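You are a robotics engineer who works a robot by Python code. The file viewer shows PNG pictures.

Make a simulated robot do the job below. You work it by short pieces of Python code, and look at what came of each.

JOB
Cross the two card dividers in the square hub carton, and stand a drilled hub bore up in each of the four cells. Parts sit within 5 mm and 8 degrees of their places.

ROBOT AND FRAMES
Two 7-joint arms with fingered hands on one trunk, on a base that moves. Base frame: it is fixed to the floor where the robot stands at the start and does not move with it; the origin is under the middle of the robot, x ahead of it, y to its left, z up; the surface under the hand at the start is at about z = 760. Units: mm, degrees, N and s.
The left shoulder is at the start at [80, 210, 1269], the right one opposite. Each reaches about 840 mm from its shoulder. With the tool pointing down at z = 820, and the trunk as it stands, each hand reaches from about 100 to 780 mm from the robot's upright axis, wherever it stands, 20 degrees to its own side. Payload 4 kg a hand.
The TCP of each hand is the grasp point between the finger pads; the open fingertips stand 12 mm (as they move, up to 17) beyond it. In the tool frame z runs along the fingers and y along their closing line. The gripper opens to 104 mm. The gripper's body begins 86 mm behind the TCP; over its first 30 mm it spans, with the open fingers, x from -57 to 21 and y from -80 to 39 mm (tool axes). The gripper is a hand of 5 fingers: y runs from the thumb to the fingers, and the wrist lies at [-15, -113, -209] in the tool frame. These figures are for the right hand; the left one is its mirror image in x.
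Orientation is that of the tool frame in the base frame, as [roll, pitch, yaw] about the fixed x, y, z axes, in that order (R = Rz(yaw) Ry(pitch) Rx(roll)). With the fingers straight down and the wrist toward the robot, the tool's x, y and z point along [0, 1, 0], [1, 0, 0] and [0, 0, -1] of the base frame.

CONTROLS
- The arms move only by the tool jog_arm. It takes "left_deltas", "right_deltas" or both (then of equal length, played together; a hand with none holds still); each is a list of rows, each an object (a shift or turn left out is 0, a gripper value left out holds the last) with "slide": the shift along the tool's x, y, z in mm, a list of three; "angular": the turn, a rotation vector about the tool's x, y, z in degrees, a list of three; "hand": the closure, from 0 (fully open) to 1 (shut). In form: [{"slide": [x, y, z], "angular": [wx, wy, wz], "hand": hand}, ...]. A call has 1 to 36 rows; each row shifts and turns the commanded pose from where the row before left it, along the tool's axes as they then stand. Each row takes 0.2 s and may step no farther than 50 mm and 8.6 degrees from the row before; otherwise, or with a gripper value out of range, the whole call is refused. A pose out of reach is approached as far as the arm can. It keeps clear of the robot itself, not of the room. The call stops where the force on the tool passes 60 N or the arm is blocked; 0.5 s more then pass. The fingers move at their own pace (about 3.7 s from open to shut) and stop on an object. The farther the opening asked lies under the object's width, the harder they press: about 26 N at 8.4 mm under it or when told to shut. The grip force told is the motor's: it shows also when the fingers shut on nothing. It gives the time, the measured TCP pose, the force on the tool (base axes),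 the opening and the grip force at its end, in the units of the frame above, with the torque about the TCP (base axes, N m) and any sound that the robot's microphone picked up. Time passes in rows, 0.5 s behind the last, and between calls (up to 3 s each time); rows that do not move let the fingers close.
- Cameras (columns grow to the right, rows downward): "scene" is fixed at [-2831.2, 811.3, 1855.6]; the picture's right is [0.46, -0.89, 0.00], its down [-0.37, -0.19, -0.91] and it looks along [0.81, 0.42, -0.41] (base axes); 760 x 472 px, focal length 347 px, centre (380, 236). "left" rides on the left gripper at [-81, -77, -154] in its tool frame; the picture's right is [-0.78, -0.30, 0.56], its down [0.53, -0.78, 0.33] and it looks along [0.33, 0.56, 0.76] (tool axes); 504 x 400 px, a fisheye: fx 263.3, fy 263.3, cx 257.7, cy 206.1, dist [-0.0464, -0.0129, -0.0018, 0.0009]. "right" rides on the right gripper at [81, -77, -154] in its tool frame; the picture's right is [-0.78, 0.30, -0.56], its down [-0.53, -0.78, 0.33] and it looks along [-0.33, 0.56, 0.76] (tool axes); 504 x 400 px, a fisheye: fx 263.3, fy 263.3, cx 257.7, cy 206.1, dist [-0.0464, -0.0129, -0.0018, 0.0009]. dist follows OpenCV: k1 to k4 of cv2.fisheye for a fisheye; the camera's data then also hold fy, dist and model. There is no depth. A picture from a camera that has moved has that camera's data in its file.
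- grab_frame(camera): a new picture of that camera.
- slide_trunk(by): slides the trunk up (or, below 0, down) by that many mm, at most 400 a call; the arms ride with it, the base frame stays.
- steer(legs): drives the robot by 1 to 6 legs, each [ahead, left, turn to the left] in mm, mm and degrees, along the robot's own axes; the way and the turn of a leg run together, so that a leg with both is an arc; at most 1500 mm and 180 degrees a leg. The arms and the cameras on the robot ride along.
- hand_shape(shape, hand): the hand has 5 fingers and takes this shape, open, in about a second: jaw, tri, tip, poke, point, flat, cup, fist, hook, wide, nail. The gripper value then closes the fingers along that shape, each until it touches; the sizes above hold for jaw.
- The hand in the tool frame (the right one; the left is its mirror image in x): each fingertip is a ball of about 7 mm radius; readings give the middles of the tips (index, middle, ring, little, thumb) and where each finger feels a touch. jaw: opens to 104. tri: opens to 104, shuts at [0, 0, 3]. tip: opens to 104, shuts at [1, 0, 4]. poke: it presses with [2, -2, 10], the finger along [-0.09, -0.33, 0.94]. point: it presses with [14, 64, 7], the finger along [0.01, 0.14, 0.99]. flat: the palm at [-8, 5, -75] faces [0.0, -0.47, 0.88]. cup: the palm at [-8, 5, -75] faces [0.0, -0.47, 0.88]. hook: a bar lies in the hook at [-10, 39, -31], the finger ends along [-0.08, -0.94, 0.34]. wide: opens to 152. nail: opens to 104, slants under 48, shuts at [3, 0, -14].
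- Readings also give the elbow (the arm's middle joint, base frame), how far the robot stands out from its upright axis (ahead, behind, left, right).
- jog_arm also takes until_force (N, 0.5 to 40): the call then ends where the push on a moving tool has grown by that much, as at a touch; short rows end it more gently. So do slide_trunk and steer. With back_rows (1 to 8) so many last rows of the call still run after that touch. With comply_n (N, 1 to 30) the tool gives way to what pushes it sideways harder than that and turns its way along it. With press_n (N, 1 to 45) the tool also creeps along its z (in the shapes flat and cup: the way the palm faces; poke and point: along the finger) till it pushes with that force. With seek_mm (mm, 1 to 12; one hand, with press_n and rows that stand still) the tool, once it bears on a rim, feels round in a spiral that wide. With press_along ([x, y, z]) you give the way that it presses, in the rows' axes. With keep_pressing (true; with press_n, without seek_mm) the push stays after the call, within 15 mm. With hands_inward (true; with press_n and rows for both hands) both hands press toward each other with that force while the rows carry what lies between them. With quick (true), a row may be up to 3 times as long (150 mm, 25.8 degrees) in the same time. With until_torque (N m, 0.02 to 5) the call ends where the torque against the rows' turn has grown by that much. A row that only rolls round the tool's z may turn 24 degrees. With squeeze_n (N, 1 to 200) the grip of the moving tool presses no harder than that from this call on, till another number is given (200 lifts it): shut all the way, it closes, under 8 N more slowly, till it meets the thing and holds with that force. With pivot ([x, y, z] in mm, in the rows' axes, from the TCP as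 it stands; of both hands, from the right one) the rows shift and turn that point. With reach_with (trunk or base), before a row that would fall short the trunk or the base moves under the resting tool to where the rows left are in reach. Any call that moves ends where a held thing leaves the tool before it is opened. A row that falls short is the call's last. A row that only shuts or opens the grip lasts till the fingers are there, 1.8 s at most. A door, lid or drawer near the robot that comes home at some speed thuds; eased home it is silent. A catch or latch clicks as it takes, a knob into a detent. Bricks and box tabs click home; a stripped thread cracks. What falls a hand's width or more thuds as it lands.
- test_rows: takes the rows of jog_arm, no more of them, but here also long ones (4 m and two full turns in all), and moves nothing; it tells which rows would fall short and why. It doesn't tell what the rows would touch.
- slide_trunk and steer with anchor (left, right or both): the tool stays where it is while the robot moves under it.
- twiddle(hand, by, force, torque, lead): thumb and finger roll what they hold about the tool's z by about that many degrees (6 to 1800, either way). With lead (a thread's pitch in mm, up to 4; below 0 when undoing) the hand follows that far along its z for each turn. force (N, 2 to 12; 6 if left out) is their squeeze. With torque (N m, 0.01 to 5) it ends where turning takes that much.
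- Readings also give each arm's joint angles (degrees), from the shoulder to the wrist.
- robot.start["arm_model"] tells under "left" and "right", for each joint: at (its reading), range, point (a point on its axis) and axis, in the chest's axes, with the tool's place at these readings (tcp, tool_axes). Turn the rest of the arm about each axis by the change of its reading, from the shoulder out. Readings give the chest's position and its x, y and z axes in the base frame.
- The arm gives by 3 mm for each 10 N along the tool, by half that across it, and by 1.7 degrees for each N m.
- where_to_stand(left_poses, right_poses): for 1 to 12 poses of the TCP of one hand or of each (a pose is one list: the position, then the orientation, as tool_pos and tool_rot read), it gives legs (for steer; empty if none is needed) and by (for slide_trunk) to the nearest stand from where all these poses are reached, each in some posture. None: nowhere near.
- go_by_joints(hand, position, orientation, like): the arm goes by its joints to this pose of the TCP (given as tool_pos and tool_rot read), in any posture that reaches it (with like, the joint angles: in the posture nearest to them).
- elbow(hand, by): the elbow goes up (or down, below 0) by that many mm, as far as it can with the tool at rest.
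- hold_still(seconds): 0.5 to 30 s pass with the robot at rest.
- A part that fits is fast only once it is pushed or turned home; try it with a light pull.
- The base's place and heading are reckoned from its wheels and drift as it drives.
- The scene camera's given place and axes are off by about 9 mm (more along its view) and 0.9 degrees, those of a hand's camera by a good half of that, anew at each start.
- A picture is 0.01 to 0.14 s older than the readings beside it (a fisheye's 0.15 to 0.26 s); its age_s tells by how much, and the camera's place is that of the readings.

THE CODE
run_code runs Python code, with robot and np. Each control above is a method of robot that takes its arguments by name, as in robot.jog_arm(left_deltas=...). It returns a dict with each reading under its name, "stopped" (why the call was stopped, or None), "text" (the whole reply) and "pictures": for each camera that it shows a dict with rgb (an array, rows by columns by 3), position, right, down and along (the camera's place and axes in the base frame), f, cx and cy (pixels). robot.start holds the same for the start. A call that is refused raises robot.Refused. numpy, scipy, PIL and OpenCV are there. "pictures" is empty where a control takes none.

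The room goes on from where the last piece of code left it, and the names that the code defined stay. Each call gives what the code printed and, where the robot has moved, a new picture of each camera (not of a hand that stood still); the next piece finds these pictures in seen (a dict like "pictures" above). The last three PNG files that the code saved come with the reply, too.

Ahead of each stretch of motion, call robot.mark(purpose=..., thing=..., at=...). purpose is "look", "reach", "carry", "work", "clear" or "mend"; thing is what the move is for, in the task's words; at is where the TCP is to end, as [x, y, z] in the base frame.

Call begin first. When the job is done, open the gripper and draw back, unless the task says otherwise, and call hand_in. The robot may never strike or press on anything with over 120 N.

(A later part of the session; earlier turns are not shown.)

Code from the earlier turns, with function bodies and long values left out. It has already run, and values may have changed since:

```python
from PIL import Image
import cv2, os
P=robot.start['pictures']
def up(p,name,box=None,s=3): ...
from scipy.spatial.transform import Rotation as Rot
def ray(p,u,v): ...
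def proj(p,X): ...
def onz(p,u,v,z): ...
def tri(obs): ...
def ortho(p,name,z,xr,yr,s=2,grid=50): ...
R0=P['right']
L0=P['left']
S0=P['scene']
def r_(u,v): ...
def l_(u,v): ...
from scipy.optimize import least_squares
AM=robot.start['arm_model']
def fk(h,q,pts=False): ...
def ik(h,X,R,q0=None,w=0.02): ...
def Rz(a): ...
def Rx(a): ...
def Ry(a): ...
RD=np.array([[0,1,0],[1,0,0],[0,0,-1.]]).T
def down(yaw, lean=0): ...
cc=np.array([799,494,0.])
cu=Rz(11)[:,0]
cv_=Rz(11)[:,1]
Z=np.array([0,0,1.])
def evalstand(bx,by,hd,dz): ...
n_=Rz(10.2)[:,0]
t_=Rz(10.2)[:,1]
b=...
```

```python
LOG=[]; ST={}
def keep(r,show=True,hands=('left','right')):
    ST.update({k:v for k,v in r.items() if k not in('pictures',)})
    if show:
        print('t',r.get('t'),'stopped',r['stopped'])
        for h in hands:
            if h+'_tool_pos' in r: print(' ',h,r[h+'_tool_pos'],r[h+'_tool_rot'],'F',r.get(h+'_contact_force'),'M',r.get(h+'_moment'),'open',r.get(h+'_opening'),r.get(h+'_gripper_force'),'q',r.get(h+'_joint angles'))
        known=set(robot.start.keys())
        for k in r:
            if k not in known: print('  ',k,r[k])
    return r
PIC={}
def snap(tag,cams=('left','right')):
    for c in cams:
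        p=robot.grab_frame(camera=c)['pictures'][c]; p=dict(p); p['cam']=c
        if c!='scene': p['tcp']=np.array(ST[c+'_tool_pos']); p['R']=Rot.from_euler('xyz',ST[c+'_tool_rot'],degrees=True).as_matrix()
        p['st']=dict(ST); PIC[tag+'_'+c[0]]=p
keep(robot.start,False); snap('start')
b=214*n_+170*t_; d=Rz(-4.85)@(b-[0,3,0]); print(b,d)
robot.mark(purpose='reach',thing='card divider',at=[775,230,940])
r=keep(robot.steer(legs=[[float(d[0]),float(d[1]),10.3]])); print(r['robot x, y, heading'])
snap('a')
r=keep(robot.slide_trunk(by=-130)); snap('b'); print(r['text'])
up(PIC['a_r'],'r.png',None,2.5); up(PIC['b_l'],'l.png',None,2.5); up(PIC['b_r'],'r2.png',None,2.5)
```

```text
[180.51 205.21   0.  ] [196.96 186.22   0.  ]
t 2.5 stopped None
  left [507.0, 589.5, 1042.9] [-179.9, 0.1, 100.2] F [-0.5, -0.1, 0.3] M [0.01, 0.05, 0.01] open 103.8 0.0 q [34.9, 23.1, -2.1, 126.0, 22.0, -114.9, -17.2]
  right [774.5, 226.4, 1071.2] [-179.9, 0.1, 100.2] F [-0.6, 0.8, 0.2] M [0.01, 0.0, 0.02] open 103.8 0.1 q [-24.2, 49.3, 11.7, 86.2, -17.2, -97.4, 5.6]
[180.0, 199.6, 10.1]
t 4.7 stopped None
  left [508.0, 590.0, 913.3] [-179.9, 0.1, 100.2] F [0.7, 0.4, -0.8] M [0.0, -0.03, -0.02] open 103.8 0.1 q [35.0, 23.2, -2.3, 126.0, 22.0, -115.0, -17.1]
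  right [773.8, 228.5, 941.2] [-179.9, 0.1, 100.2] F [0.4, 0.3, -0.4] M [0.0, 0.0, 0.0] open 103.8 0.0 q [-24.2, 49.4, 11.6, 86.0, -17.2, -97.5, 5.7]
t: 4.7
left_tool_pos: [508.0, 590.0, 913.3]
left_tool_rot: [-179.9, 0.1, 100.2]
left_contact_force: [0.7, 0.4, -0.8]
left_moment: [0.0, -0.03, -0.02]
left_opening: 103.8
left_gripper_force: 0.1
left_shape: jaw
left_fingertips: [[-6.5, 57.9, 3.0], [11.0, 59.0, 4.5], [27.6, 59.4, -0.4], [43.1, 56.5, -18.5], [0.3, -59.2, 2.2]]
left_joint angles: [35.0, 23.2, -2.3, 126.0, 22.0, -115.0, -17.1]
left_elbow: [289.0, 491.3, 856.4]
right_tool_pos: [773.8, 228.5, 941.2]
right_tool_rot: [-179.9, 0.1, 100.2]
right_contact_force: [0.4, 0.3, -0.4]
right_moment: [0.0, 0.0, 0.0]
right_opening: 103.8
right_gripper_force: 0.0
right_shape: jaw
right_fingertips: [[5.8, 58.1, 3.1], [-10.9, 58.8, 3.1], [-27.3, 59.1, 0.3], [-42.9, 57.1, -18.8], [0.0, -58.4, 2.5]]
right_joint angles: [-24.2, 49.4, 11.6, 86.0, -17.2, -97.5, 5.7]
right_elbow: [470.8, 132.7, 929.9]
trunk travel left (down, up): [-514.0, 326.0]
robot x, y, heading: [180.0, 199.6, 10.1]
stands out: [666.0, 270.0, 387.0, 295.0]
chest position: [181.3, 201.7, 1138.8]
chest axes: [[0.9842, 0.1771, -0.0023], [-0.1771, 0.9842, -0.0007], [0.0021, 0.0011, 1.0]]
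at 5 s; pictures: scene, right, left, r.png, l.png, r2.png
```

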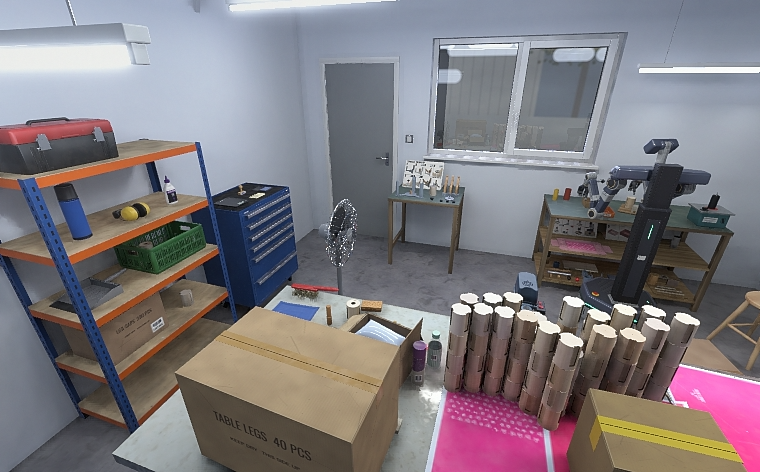

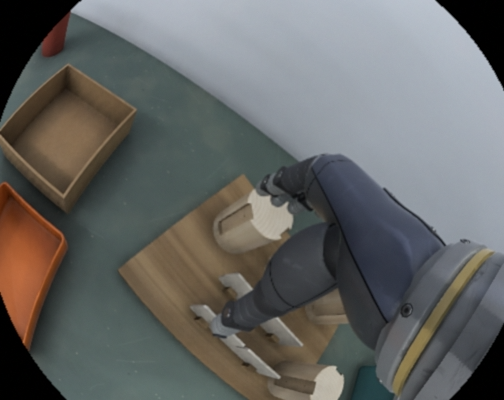

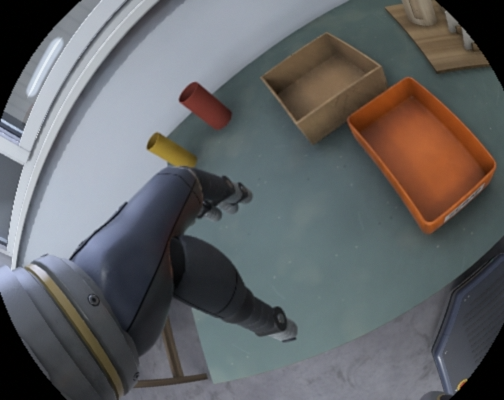

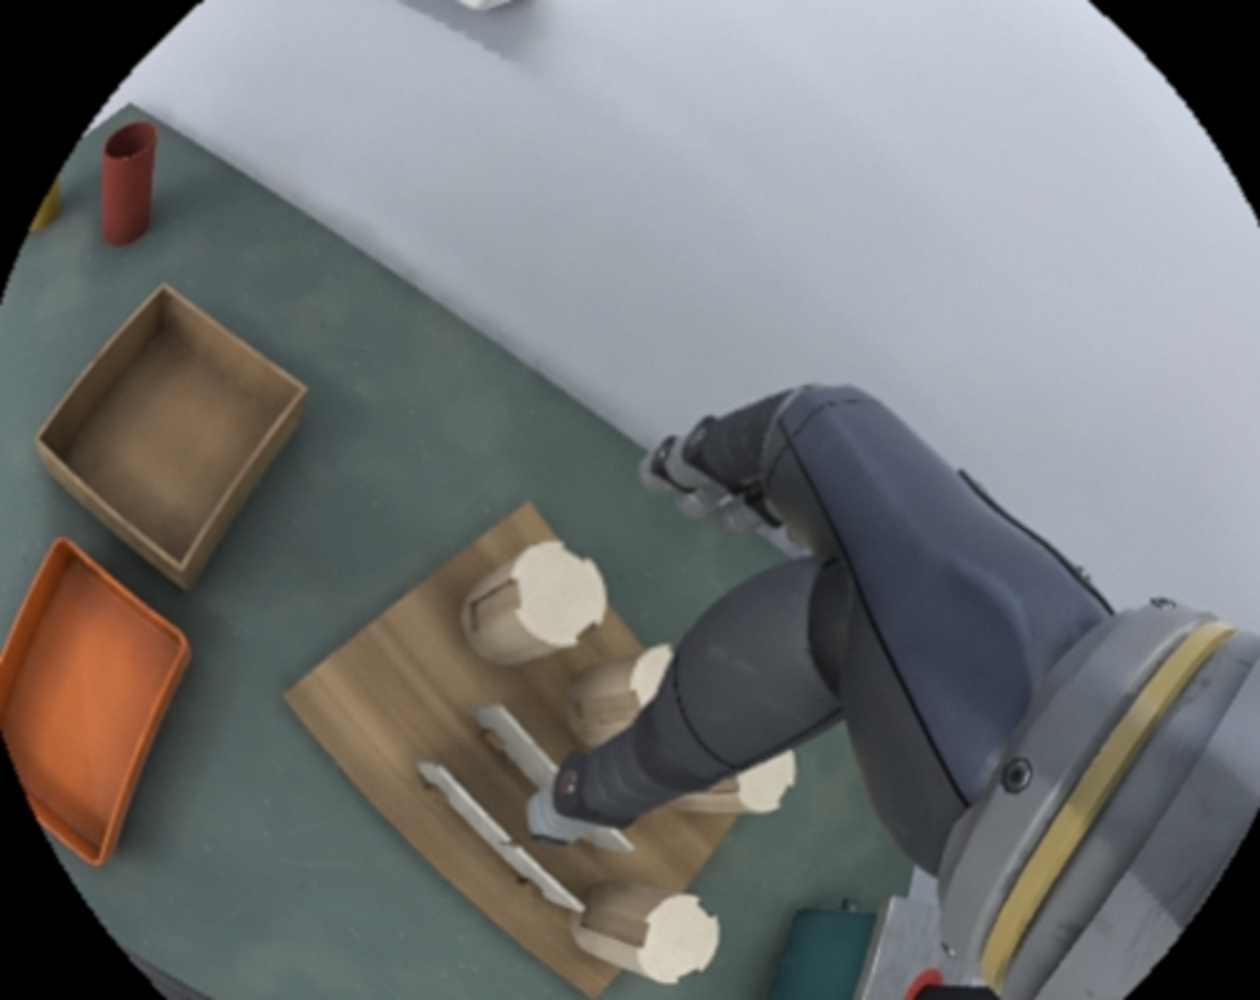

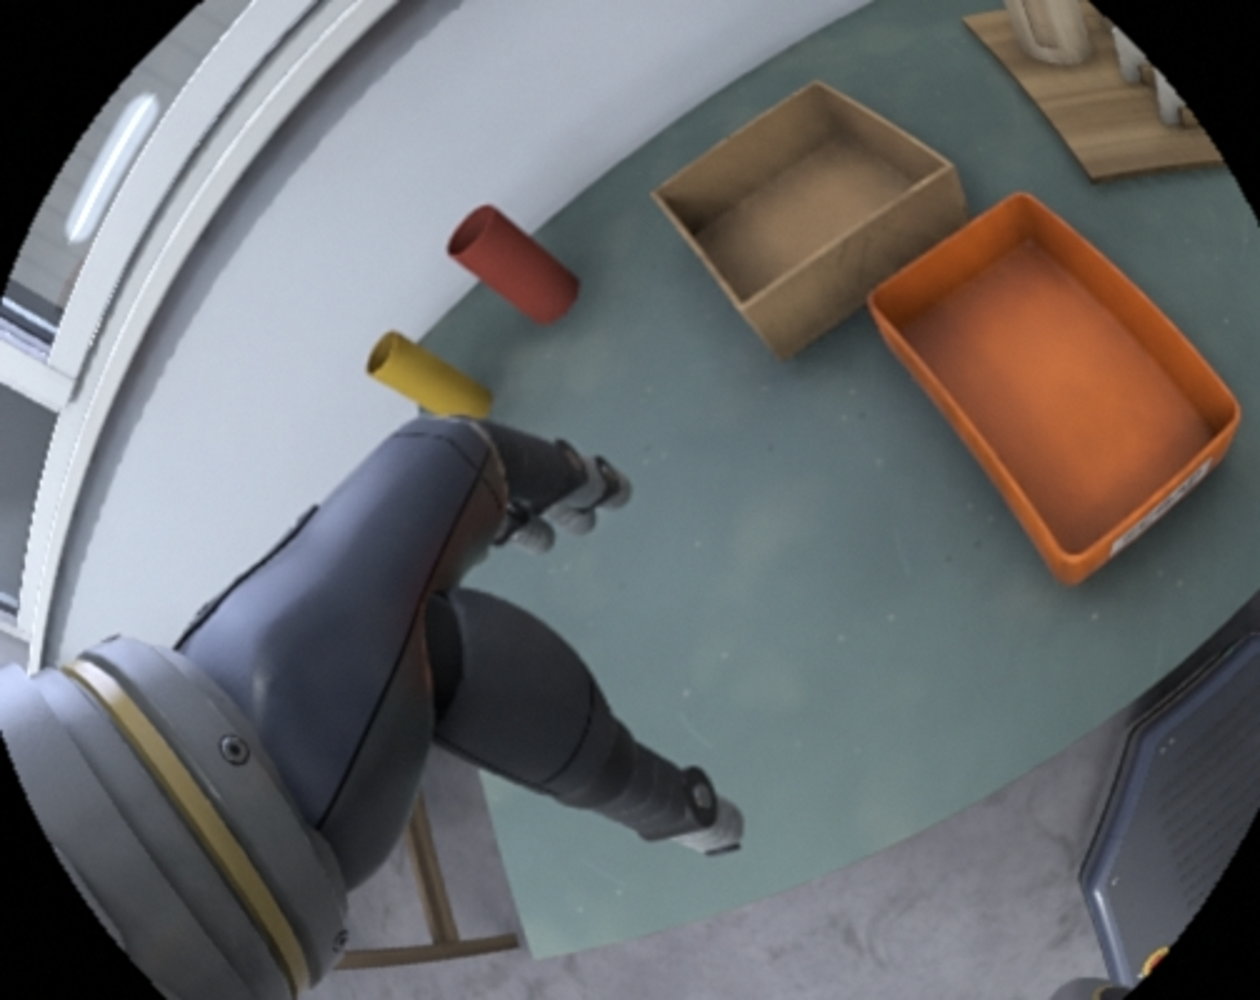

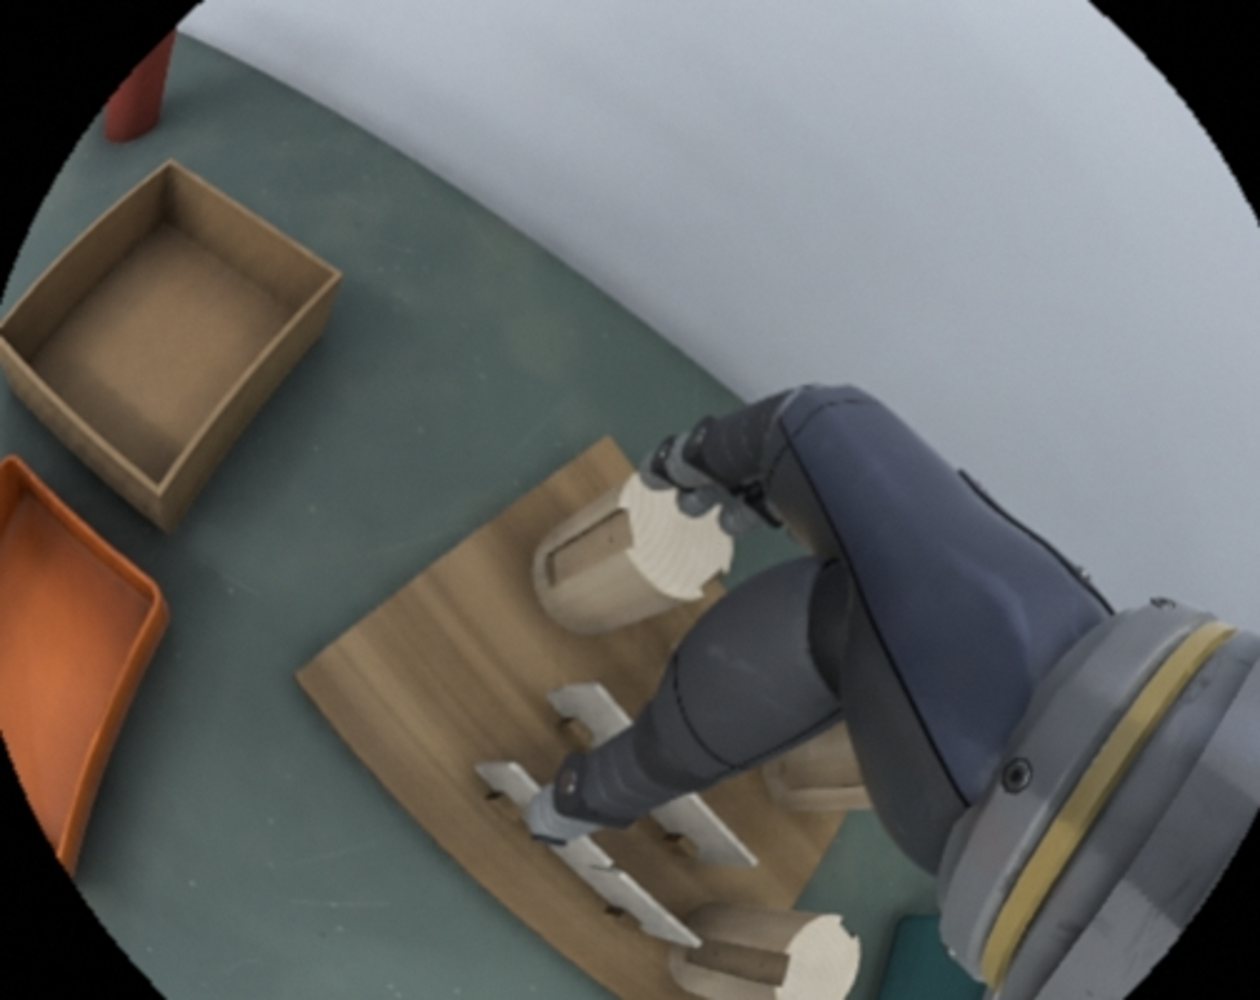

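```python
def crop(p,name,box,s=6,lines=(),pts=(),gain=1.0):
    x0,y0,x1,y1=box
    a=np.asarray(p['rgb']).astype(np.float32)
    U,V=np.meshgrid(x0+np.arange(int((x1-x0)*s))/s,y0+np.arange(int((y1-y0)*s))/s)
    im=np.clip(cv2.remap(a,U.astype(np.float32),V.astype(np.float32),cv2.INTER_LANCZOS4)*gain,0,255).astype(np.uint8)
    for x in range((x0+9)//10*10,x1,10):
        c=int((x-x0)*s); cv2.line(im,(c,0),(c,6),(255,255,0)); 
        if s>=4 or x%20==0: cv2.putText(im,str(x),(c-10,18),0,0.35,(255,255,0))
    for y in range((y0+9)//10*10,y1,10):
        c=int((y-y0)*s); cv2.line(im,(0,c),(6,c),(255,255,0)); cv2.putText(im,str(y),(8,c+4),0,0.35,(255,255,0))
    for L in lines:
        col=(255,0,0)
        if isinstance(L,tuple): L,col=L
        L=np.asarray(L,float); Q=np.concatenate([np.linspace(L[i],L[i+1],8) for i in range(len(L)-1)])
        uv=(proj(p,Q)-[x0,y0])*s; cv2.polylines(im,[np.round(uv*16).astype(np.int32)],False,col,1,cv2.LINE_AA,4)
    for X in pts:
        uv=(proj(p,X)-[x0,y0])*s; cv2.drawMarker(im,tuple(int(round(c)) for c in uv),(0,255,255),cv2.MARKER_CROSS,9,1)
    if name: Image.fromarray(im).save(name)
    return im
crop(PIC['b_r'],'c1.png',(0,55,150,220),7)
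crop(PIC['b_l'],'c2.png',(250,20,400,150),8)
crop(PIC['b_r'],'c3.png',(180,255,350,400),8)
```

```text
at 5 s; pictures: c1.png, c2.png, c3.png
```

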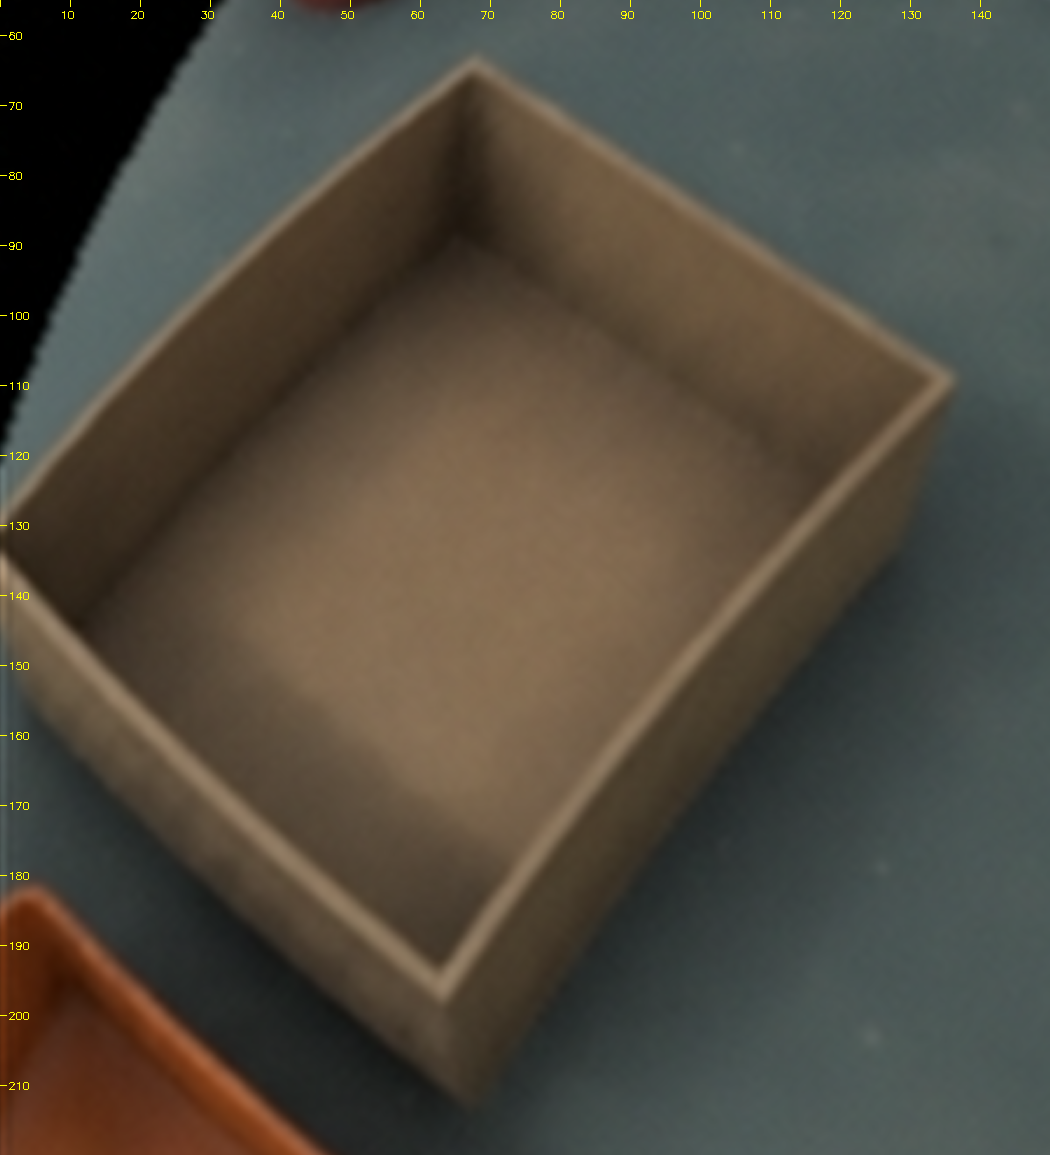

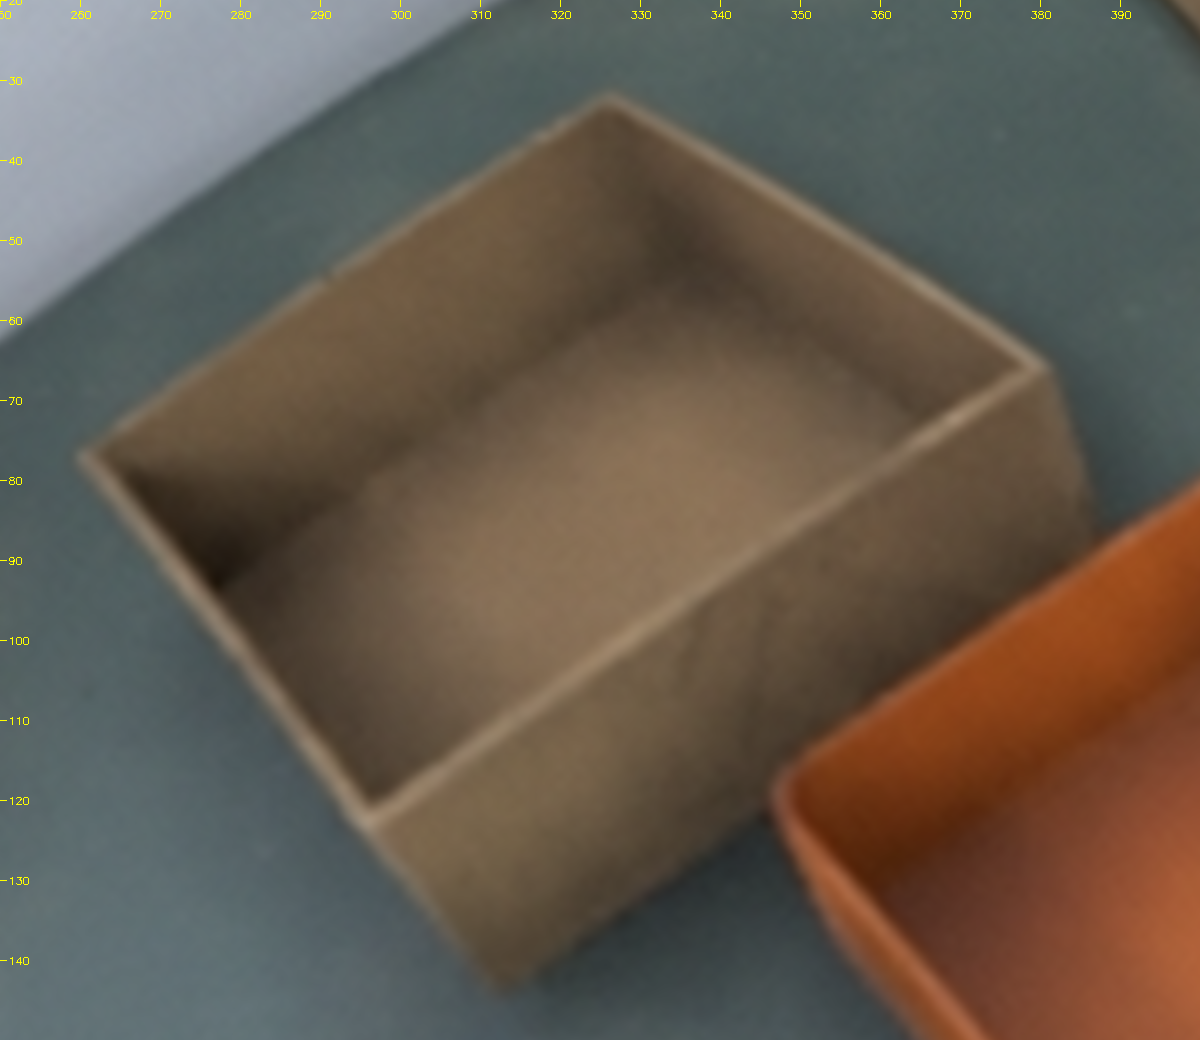

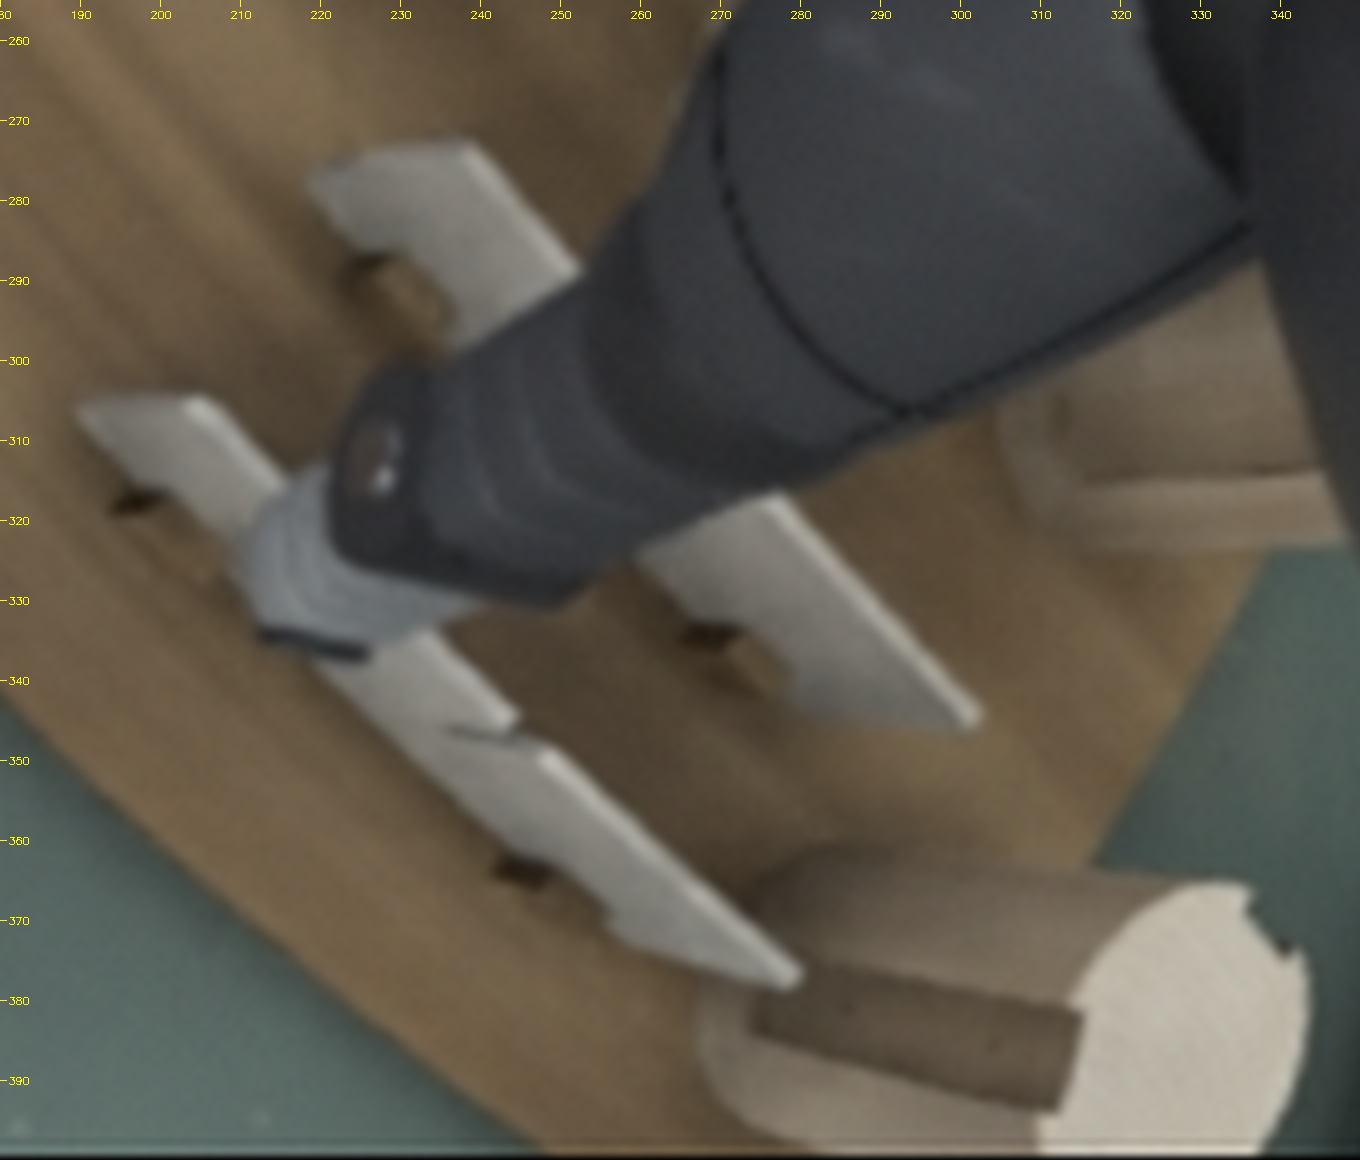

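```python
crop(PIC['start_r'],'c4.png',(75,95,175,200),11)
crop(PIC['start_l'],'c5.png',(295,45,385,120),14)
crop(PIC['a_r'],'c6.png',(160,270,265,375),11)
```

```text
at 5 s; pictures: c4.png, c5.png, c6.png
```

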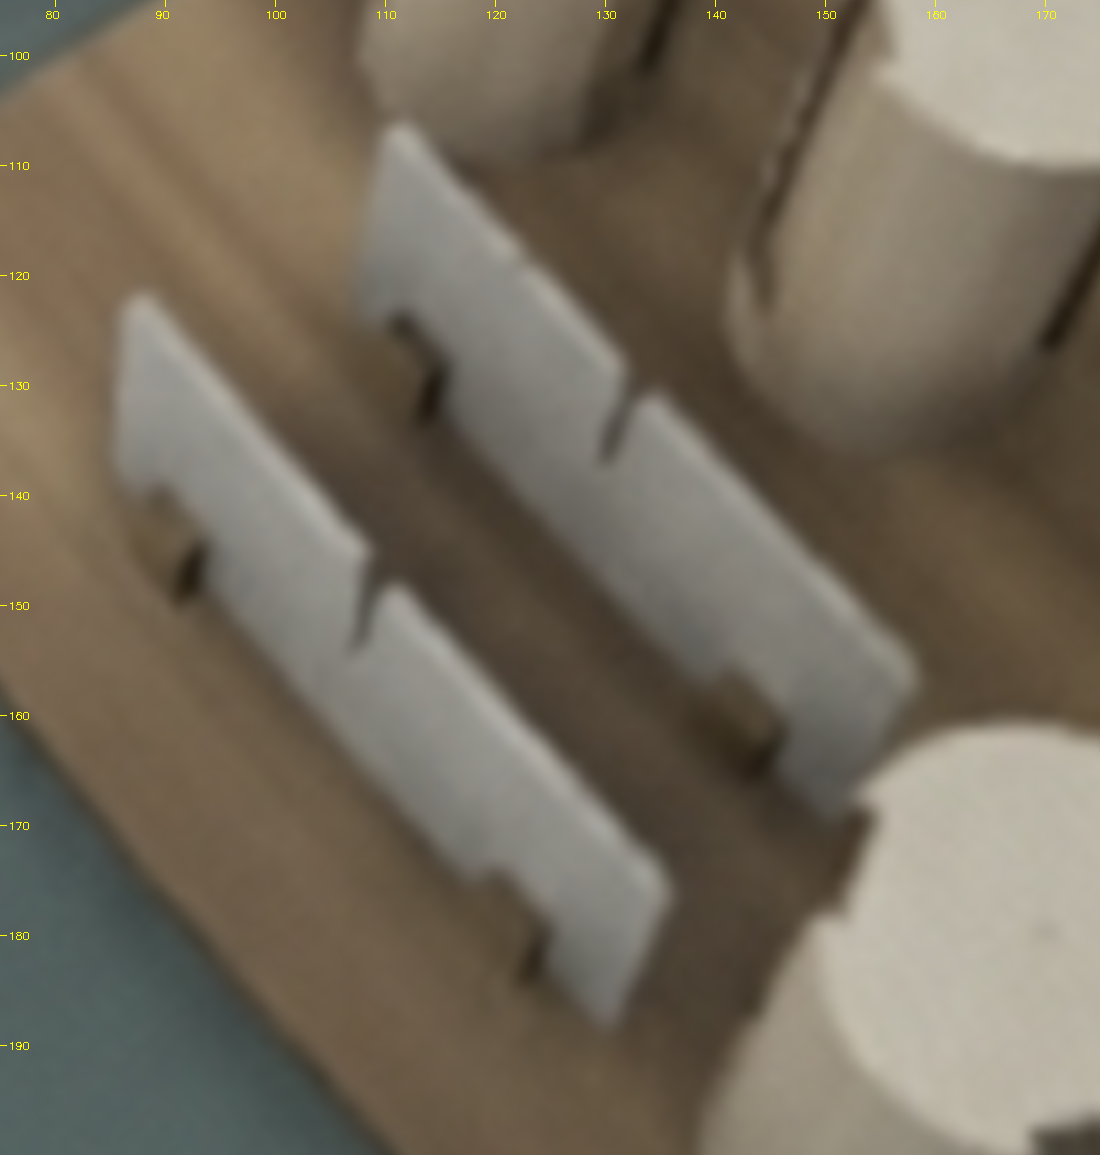

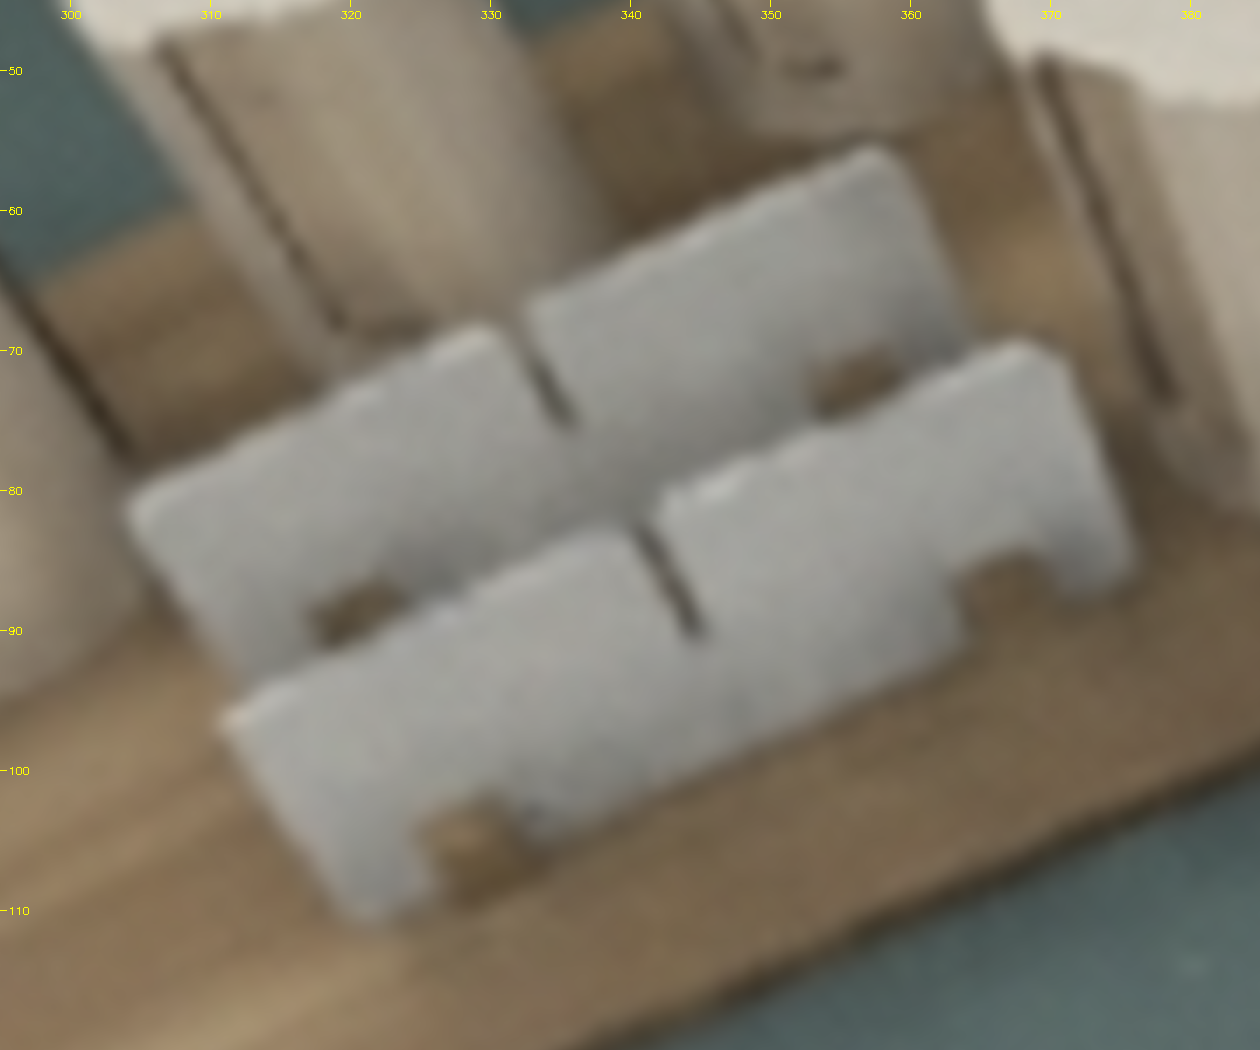

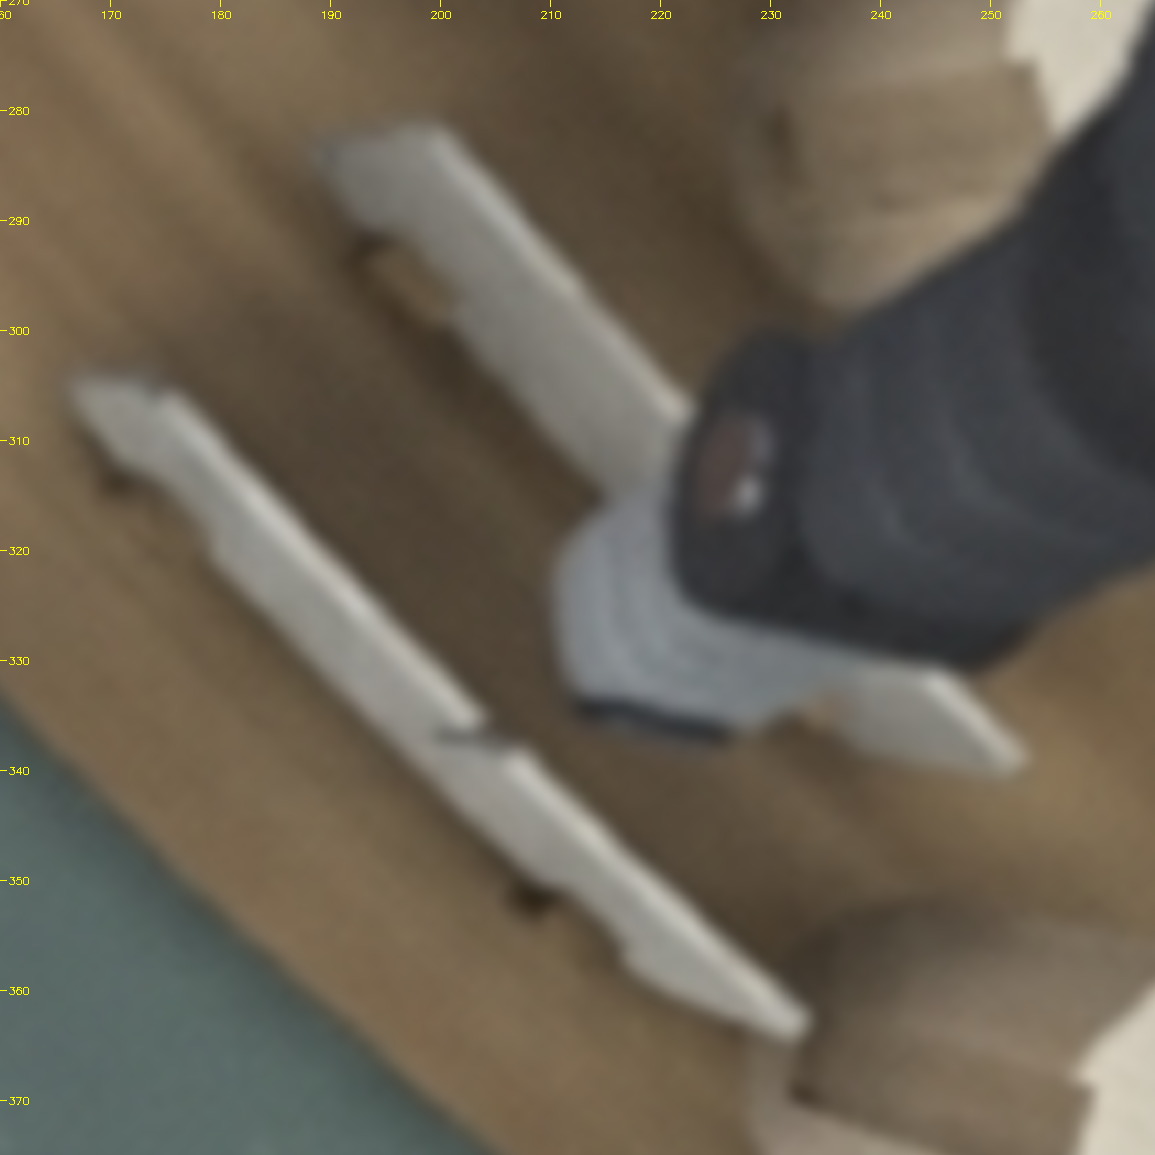

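```python
for k,p in PIC.items():
    print(k,p['R'].T@(p['position']-p['tcp']),(p['R'].T@p['along']).round(4)*100,(p['R'].T@p['right']).round(4)*100)
from scipy.ndimage import map_coordinates, gaussian_filter1d
PAR={}; PRI={}
def par(n,v,s): 
    PAR[n]=np.array(v,float); PRI[n]=(np.array(v,float),np.ones(len(v))*np.array(s,float))
par('cam_left',[0]*6,[3,3,3,.5,.5,.5]); par('cam_right',[0]*6,[3,3,3,.5,.5,.5]); par('base0',[0,0,0],[5,5,.5])
def rv(v): return Rot.from_rotvec(np.radians(v)).as_matrix()
def tool(k,Q=None):
    Q=Q or PAR; p=PIC[k]; e=Q.get('e_'+k,np.zeros(6)); X=p['tcp']+e[:3]; R=rv(e[3:])@p['R']
    if k.startswith('start'):
        b=Q['base0']; X=Rz(b[2])@X+[b[0],b[1],0]; R=Rz(b[2])@R
    return X,R
def cam(k,Q=None):
    Q=Q or PAR; p=PIC[k]; c=Q['cam_'+p['cam']]; X,R=tool(k,Q)
    t=p['R'].T@(p['position']-p['tcp'])+c[:3]; M=R@rv(c[3:])@p['R'].T
    q=dict(p); q['position']=X+R@t
    for a in('right','down','along'): q[a]=M@p[a]
    return q
def camrays(p,uv):
    uv=np.atleast_2d(np.array(uv,float)); q=dict(p); q['right'],q['down'],q['along']=np.eye(3)
    return np.array([ray(q,u,v) for u,v in uv])
OBS={}
def needpic(k):
    if 'e_'+k not in PAR: par('e_'+k,[0]*6,[.6,.6,.6,.1,.1,.1])
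def addpt(k,name,fn,uv,s=0.5): needpic(k); OBS[(k,name)]=('p',fn,np.array(uv,float),s)
def addline(k,name,fn,uv,s=0.6):
    needpic(k)
    if len(uv): OBS[(k,name)]=('l',fn,camrays(PIC[k],uv),s)
def addcirc(k,name,fn,uv,s=0.6):
    needpic(k)
    if len(uv): OBS[(k,name)]=('c',fn,camrays(PIC[k],uv),s)
def resid(o,c,Q):
    t,fn,d,s=o
    if t=='p': return proj(c,fn(Q))-d
    W=d@np.array([c['right'],c['down'],c['along']])
    if t=='l':
        A,B=fn(Q); n=np.cross(A-c['position'],B-c['position']); n/=np.linalg.norm(n); return W@n*263
    if t=='c':
        C,N,r=fn(Q); tt=((C-c['position'])@N)/(W@N); X=c['position']+W*tt[:,None]-C; rr=np.linalg.norm(X,axis=1)
        e=X/rr[:,None]; T=np.cross(N,e); Y=C+e*r-c['position']; n=np.cross(Y,T); n/=np.linalg.norm(n,axis=1)[:,None]
        return (W*n).sum(1)*263
    if t=='s': # cylinder silhouette
        C,N,r=fn(Q); n=np.cross(W,N); n/=np.linalg.norm(n,axis=1)[:,None]
        return (np.abs(n@(C-c['position']))-r)/np.linalg.norm(C-c['position'])*263
def solve(free=None,pics=None,show=True,rep=0.6):
    obs={k:o for k,o in OBS.items() if pics is None or k[0] in pics}; ks=sorted({k[0] for k in obs})
    free=list(free or PAR); idx=np.cumsum([0]+[len(PAR[n]) for n in free])
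    class Tr(dict):
        def __getitem__(s,k): s.used.add(k); return dict.__getitem__(s,k)
        def get(s,k,d=None): s.used.add(k); return dict.get(s,k,d)
    dep={}
    for key,o in obs.items():
        T=Tr(PAR); T.used=set(); resid(o,cam(key[0],T),T); dep[key]=T.used
    keys=list(obs)
    def ev(Q,kk):
        C={k:cam(k,Q) for k in {a[0] for a in kk}}; return {a:resid(obs[a],C[a[0]],Q)/obs[a][3] for a in kk}
    for it in range(8):
        r0=ev(PAR,keys); off=dict(zip(keys,np.cumsum([0]+[len(r0[a]) for a in keys]))); r=np.concatenate([r0[a] for a in keys]); J=np.zeros((len(r),idx[-1]))
        for i,n in enumerate(free):
            kk=[a for a in keys if n in dep[a]]
            for j in range(len(PAR[n])):
                Q=dict(PAR); Q[n]=PAR[n].copy(); Q[n][j]+=1e-3
                for a,v in ev(Q,kk).items(): J[off[a]:off[a]+len(v),idx[i]+j]=(v-r0[a])/1e-3
        w=1/np.sqrt(1+(r/1.5)**2) if it<3 else 1/(1+(r/2)**2)
        x=np.concatenate([PAR[n] for n in free]); x0=np.concatenate([PRI[n][0] for n in free]); sg=np.concatenate([PRI[n][1] for n in free])
        H=J.T@(J*w[:,None])+np.diag(1/sg**2); dx=-np.linalg.solve(H,J.T@(w*r)+(x-x0)/sg**2)
        for i,n in enumerate(free): PAR[n]=PAR[n]+dx[idx[i]:idx[i+1]]
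        if it>3 and np.abs(dx).max()<0.02: break
    sd=np.sqrt(np.diag(np.linalg.inv(H)))
    if show:
        for i,n in enumerate(free):
            if (show is True and not n.startswith(('e_','p_'))) or (show is not True and n in show): print(n,PAR[n],'+-',sd[idx[i]:idx[i+1]])
        for a,v in ev(PAR,keys).items():
            e=np.sqrt(np.mean(v**2))*obs[a][3]
            if e>rep: print('  res',a,round(e,2))
def findedge(c,Xs,Ts,mode='ridge',w=4,ch=(1,0,0),mask=None,thr=3,Ns=None):
    img=np.asarray(c['rgb']).astype(float)@np.array(ch,float); out=[]
    for i,(X,T) in enumerate(zip(Xs,Ts)):
        a=proj(c,X); t=proj(c,X+T*0.5)-a; t/=np.linalg.norm(t); n=np.array([-t[1],t[0]])
        if Ns is not None and (proj(c,X+Ns[i]*0.5)-a)@n<0: n=-n
        if not(4<a[0]<499 and 4<a[1]<395) or np.hypot(a[0]-257.7,a[1]-206.1)>266: continue
        if mask is not None and not mask(a): continue
        s=np.arange(-w,w+.01,0.1); pr=np.mean([map_coordinates(img[max(0,int(a[1])-15):int(a[1])+16,max(0,int(a[0])-15):int(a[0])+16],[a[1]-max(0,int(a[1])-15)+s*n[1]+k*t[1],a[0]-max(0,int(a[0])-15)+s*n[0]+k*t[0]],order=3,mode='nearest') for k in(-1,0,1)],0)
        g=gaussian_filter1d(pr,3,order=1,mode='nearest')*10
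        if mode=='ridge':
            g2=gaussian_filter1d(pr,8,order=2,mode='nearest'); m=8+np.argmin(g2[8:-8]); i0=max(0,m-28)+np.argmax(g[max(0,m-28):m]); i1=m+np.argmin(g[m:m+28])
            if g[i0]<thr or g[i1]>-thr: continue
            out.append(a+n*(s[i0]+s[i1])/2)
        else:
            gg={'any':np.abs(g),'dark':-g,'light':g}[mode]; m=np.argmax(gg)
            if gg[m]<thr or m<3 or m>len(s)-4: continue
            out.append(a+n*s[m])
    return np.array(out)
def autoline(k,name,fn,mode='ridge',n=10,rng=(.08,.92),s=0.6,out=None,**kw):
    A,B=fn(PAR); T=(B-A)/np.linalg.norm(B-A); Xs=[A+(B-A)*f for f in np.linspace(*rng,n)]
    uv=findedge(cam(k),Xs,[T]*n,mode,Ns=None if out is None else [out]*n,**kw); addline(k,name,fn,uv,s); return uv
par('carton',[799,494,11],[20,20,5]); par('csize',[157,157,812],[10,10,10]); par('tablez',[760,765],[5,5])
def cpt(Q,a,b,dz=0,o=0,n='carton'):
    c=Q[n]; s=Q['csize']; return np.array([c[0],c[1],s[2]+dz])+Rz(c[2])@[a*(s[0]/2+o),b*(s[1]/2+o),0]
CN={'FL':(1,1),'FR':(1,-1),'NR':(-1,-1),'NL':(-1,1)}
def cc_(n,cn='carton'): return lambda Q:cpt(Q,*CN[n],n=cn)
SIDES={'far':('FL','FR'),'right':('FR','NR'),'near':('NR','NL'),'left':('NL','FL')}
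def cs_(s,cn='carton'): return lambda Q:(cpt(Q,*CN[SIDES[s][0]],n=cn),cpt(Q,*CN[SIDES[s][1]],n=cn))
for k,D in {'b_r':dict(FL=(68.1,64.4),FR=(134.2,109.2),NR=(63.1,195.9)),'b_l':dict(FL=(261.3,77.2),FR=(326.3,32.4),NR=(379,65.8),NL=(296.2,122.4)),
            'a_r':dict(FL=(65.7,114.9),FR=(121.3,155.3),NR=(72.1,228.1),NL=(15.3,176.1))}.items():
    for n,uv in D.items(): addpt(k,'c'+n,cc_(n),uv,0.8)
def cb_(n): return lambda Q:np.r_[cpt(Q,*CN[n],o=1.5)[:2],Q['tablez'][0]]
addpt('b_r','cbNR',cb_('NR'),(67.3,213.8),.8); addpt('b_l','cbNL',cb_('NL'),(312.8,144.5),.8)
par('dsize',[149,50],[5,5]); par('d1',[738,128,-12.5],[20,20,5]); par('d2',[795,116,-12.5],[20,20,5])
def dp(n,a,h=1,y=0): return lambda Q:np.array([Q[n][0],Q[n][1],Q['tablez'][1]+h*Q['dsize'][1]])+Rz(Q[n][2])@[y,a*Q['dsize'][0]/2,0]
for k,n,uv in [('b_r','d1',(245.8,347.3)),('a_r','d1',(204.7,337.0)),('start_r','d1',(109.7,146.7)),('start_r','d2',(133,129.6)),('start_l','d1',(340.2,81.3)),('start_l','d2',(331.3,67.8))]:
    addpt(k,n+'slot',dp(n,0),uv)
for k,n,a,uv in [('b_r','d1',1,(203.3,304.0)),('b_r','d1',-1,(280.0,377.6)),('b_r','d2',1,(237.6,272.2)),('b_r','d2',-1,(302.5,345.3)),('a_r','d1',1,(174.2,304.7)),('a_r','d1',-1,(233.3,363.8)),('a_r','d2',1,(198.5,281)),('a_r','d2',-1,(253,339.8)),
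   ('start_r','d1',1,(87.3,121.3)),('start_r','d1',-1,(136.5,175.8)),('start_r','d2',1,(111,105.6)),('start_r','d2',-1,(159,156.3)),('start_l','d1',1,(310.3,96.4)),('start_l','d1',-1,(370,68.7)),('start_l','d2',1,(303.5,81.5)),('start_l','d2',-1,(358.8,55))]:
    addpt(k,n+'end%d'%a,dp(n,a),uv,.8)
par('p_trayNL',[729,302],[30,30]); tnl=lambda Q:np.r_[Q['p_trayNL'],Q['tablez'][1]]
for k,uv in [('start_r',(50,122.6)),('start_l',(290.4,142)),('a_r',(113.3,277.5)),('b_r',(118.5,270.3)),('b_l',(436.5,71.2))]: addpt(k,'tnl',tnl,uv,1)
solve()
for it in range(2):
    for k in('a_r','b_r','a_l','b_l'):
        for s in SIDES: autoline(k,'rim'+s,cs_(s))
    for k in('start_r','start_l'): autoline(k,'rimright',cs_('right'))
    solve(show=it==1)
```

```text
start_l [ -80.9   -77.88 -157.96] [33.47 55.68 76.02] [-77.59 -29.5   55.77]
start_r [  80.83  -76.14 -154.48] [-33.49  55.71  75.99] [-77.56  29.51 -55.81]
a_l [ -80.34  -74.83 -155.93] [33.55 55.64 76.02] [-77.5  -29.57  55.85]
a_r [  82.65  -77.1  -154.01] [-33.42  55.59  76.11] [-77.63  29.55 -55.68]
b_l [ -82.26  -75.99 -156.32] [33.33 55.6  76.16] [-77.59 -29.72  55.66]
b_r [  80.54  -77.78 -153.71] [-33.51  55.51  76.13] [-77.65  29.51 -55.69]
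cam_left [-0.92 -0.96  0.34  0.18  0.    0.22] +- [2.58 2.49 2.4  0.29 0.32 0.35]
cam_right [ 0.96  1.19 -2.15  0.11 -0.05 -0.1 ] +- [2.55 2.47 2.27 0.29 0.24 0.35]
base0 [-1.39  0.13 -0.09] +- [2.56 3.6  0.27]
carton [795.96 491.02  10.41] +- [3.22 2.86 0.4 ]
csize [154.39 152.92 813.45] +- [1.55 1.33 2.45]
tablez [756.46 763.13] +- [2.93 2.97]
dsize [149.51  54.48] +- [1.35 2.22]
d1 [734.51 126.44 -12.31] +- [3.21 3.14 0.54]
d2 [792.98 113.8  -12.3 ] +- [3.5  3.32 0.56]
  res ('a_r', 'cNR') 0.68
  res ('b_r', 'd1end1') 1.22
cam_left [ 0.45 -1.35 -0.14  0.17 -0.21  0.25] +- [2.43 2.34 2.12 0.2  0.21 0.32]
cam_right [-0.28  1.53 -2.51 -0.06 -0.14 -0.16] +- [2.42 2.33 2.06 0.24 0.17 0.32]
base0 [-1.13 -1.04 -0.1 ] +- [2.28 3.32 0.23]
carton [798.4  491.84  10.55] +- [2.83 2.64 0.33]
csize [156.02 155.95 812.32] +- [1.   0.88 2.23]
tablez [755.4  762.09] +- [2.73 2.76]
dsize [150.02  55.2 ] +- [1.11 2.14]
d1 [736.58 124.33 -12.24] +- [2.95 2.73 0.53]
d2 [795.35 111.65 -12.22] +- [3.17 2.88 0.54]
  res ('b_r', 'cFR') 0.66
  res ('b_l', 'cNR') 0.6
  res ('a_r', 'cFL') 0.97
  res ('a_r', 'cNR') 0.9
  res ('a_r', 'cNL') 1.09
  res ('b_r', 'd1end1') 1.32
at 5 s; pictures: none, as the robot has not moved
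```

```python
for i in range(3):
    r=robot.grab_frame(camera='right'); print({k:v for k,v in r.items() if k not in('pictures',)}, r['pictures']['right']['position'], r['pictures']['right']['along']*100)
print(PIC['b_r']['position'],seen['right']['position'])
for k,p in PIC.items():
    st=p['st']; h=p['cam']; X,R=fk(h,st[h+'_joint angles']); A=np.array(st['chest axes']).T; X=A@X+st['chest position']; R=A@R
    print(k,X-p['tcp'],R.T@(p['position']-X))
```

```text
{'stopped': None, 'text': 'taken', 'taken': ''} [ 683.2  294.3 1094.9] [ 60.46 -23.3  -76.17]
{'stopped': None, 'text': 'taken', 'taken': ''} [ 683.2  294.3 1094.9] [ 60.46 -23.3  -76.17]
{'stopped': None, 'text': 'taken', 'taken': ''} [ 683.2  294.3 1094.9] [ 60.46 -23.3  -76.17]
[ 683.2  294.3 1094.9] [ 683.2  294.3 1094.9]
start_l [-1.95 -2.63  3.72] [ -78.46  -75.47 -154.38]
start_r [-1.82 -2.49  4.25] [  83.53  -73.53 -150.51]
a_l [ 0.25 -0.45  1.08] [ -79.73  -74.64 -155.09]
a_r [-2.52 -0.31  1.7 ] [  82.51  -74.16 -152.52]
b_l [-1.34 -2.18  0.73] [ -80.13  -74.   -155.85]
b_r [-2.63 -2.85  1.22] [  82.82  -74.67 -152.53]
at 5 s; pictures: none, as the robot has not moved
```

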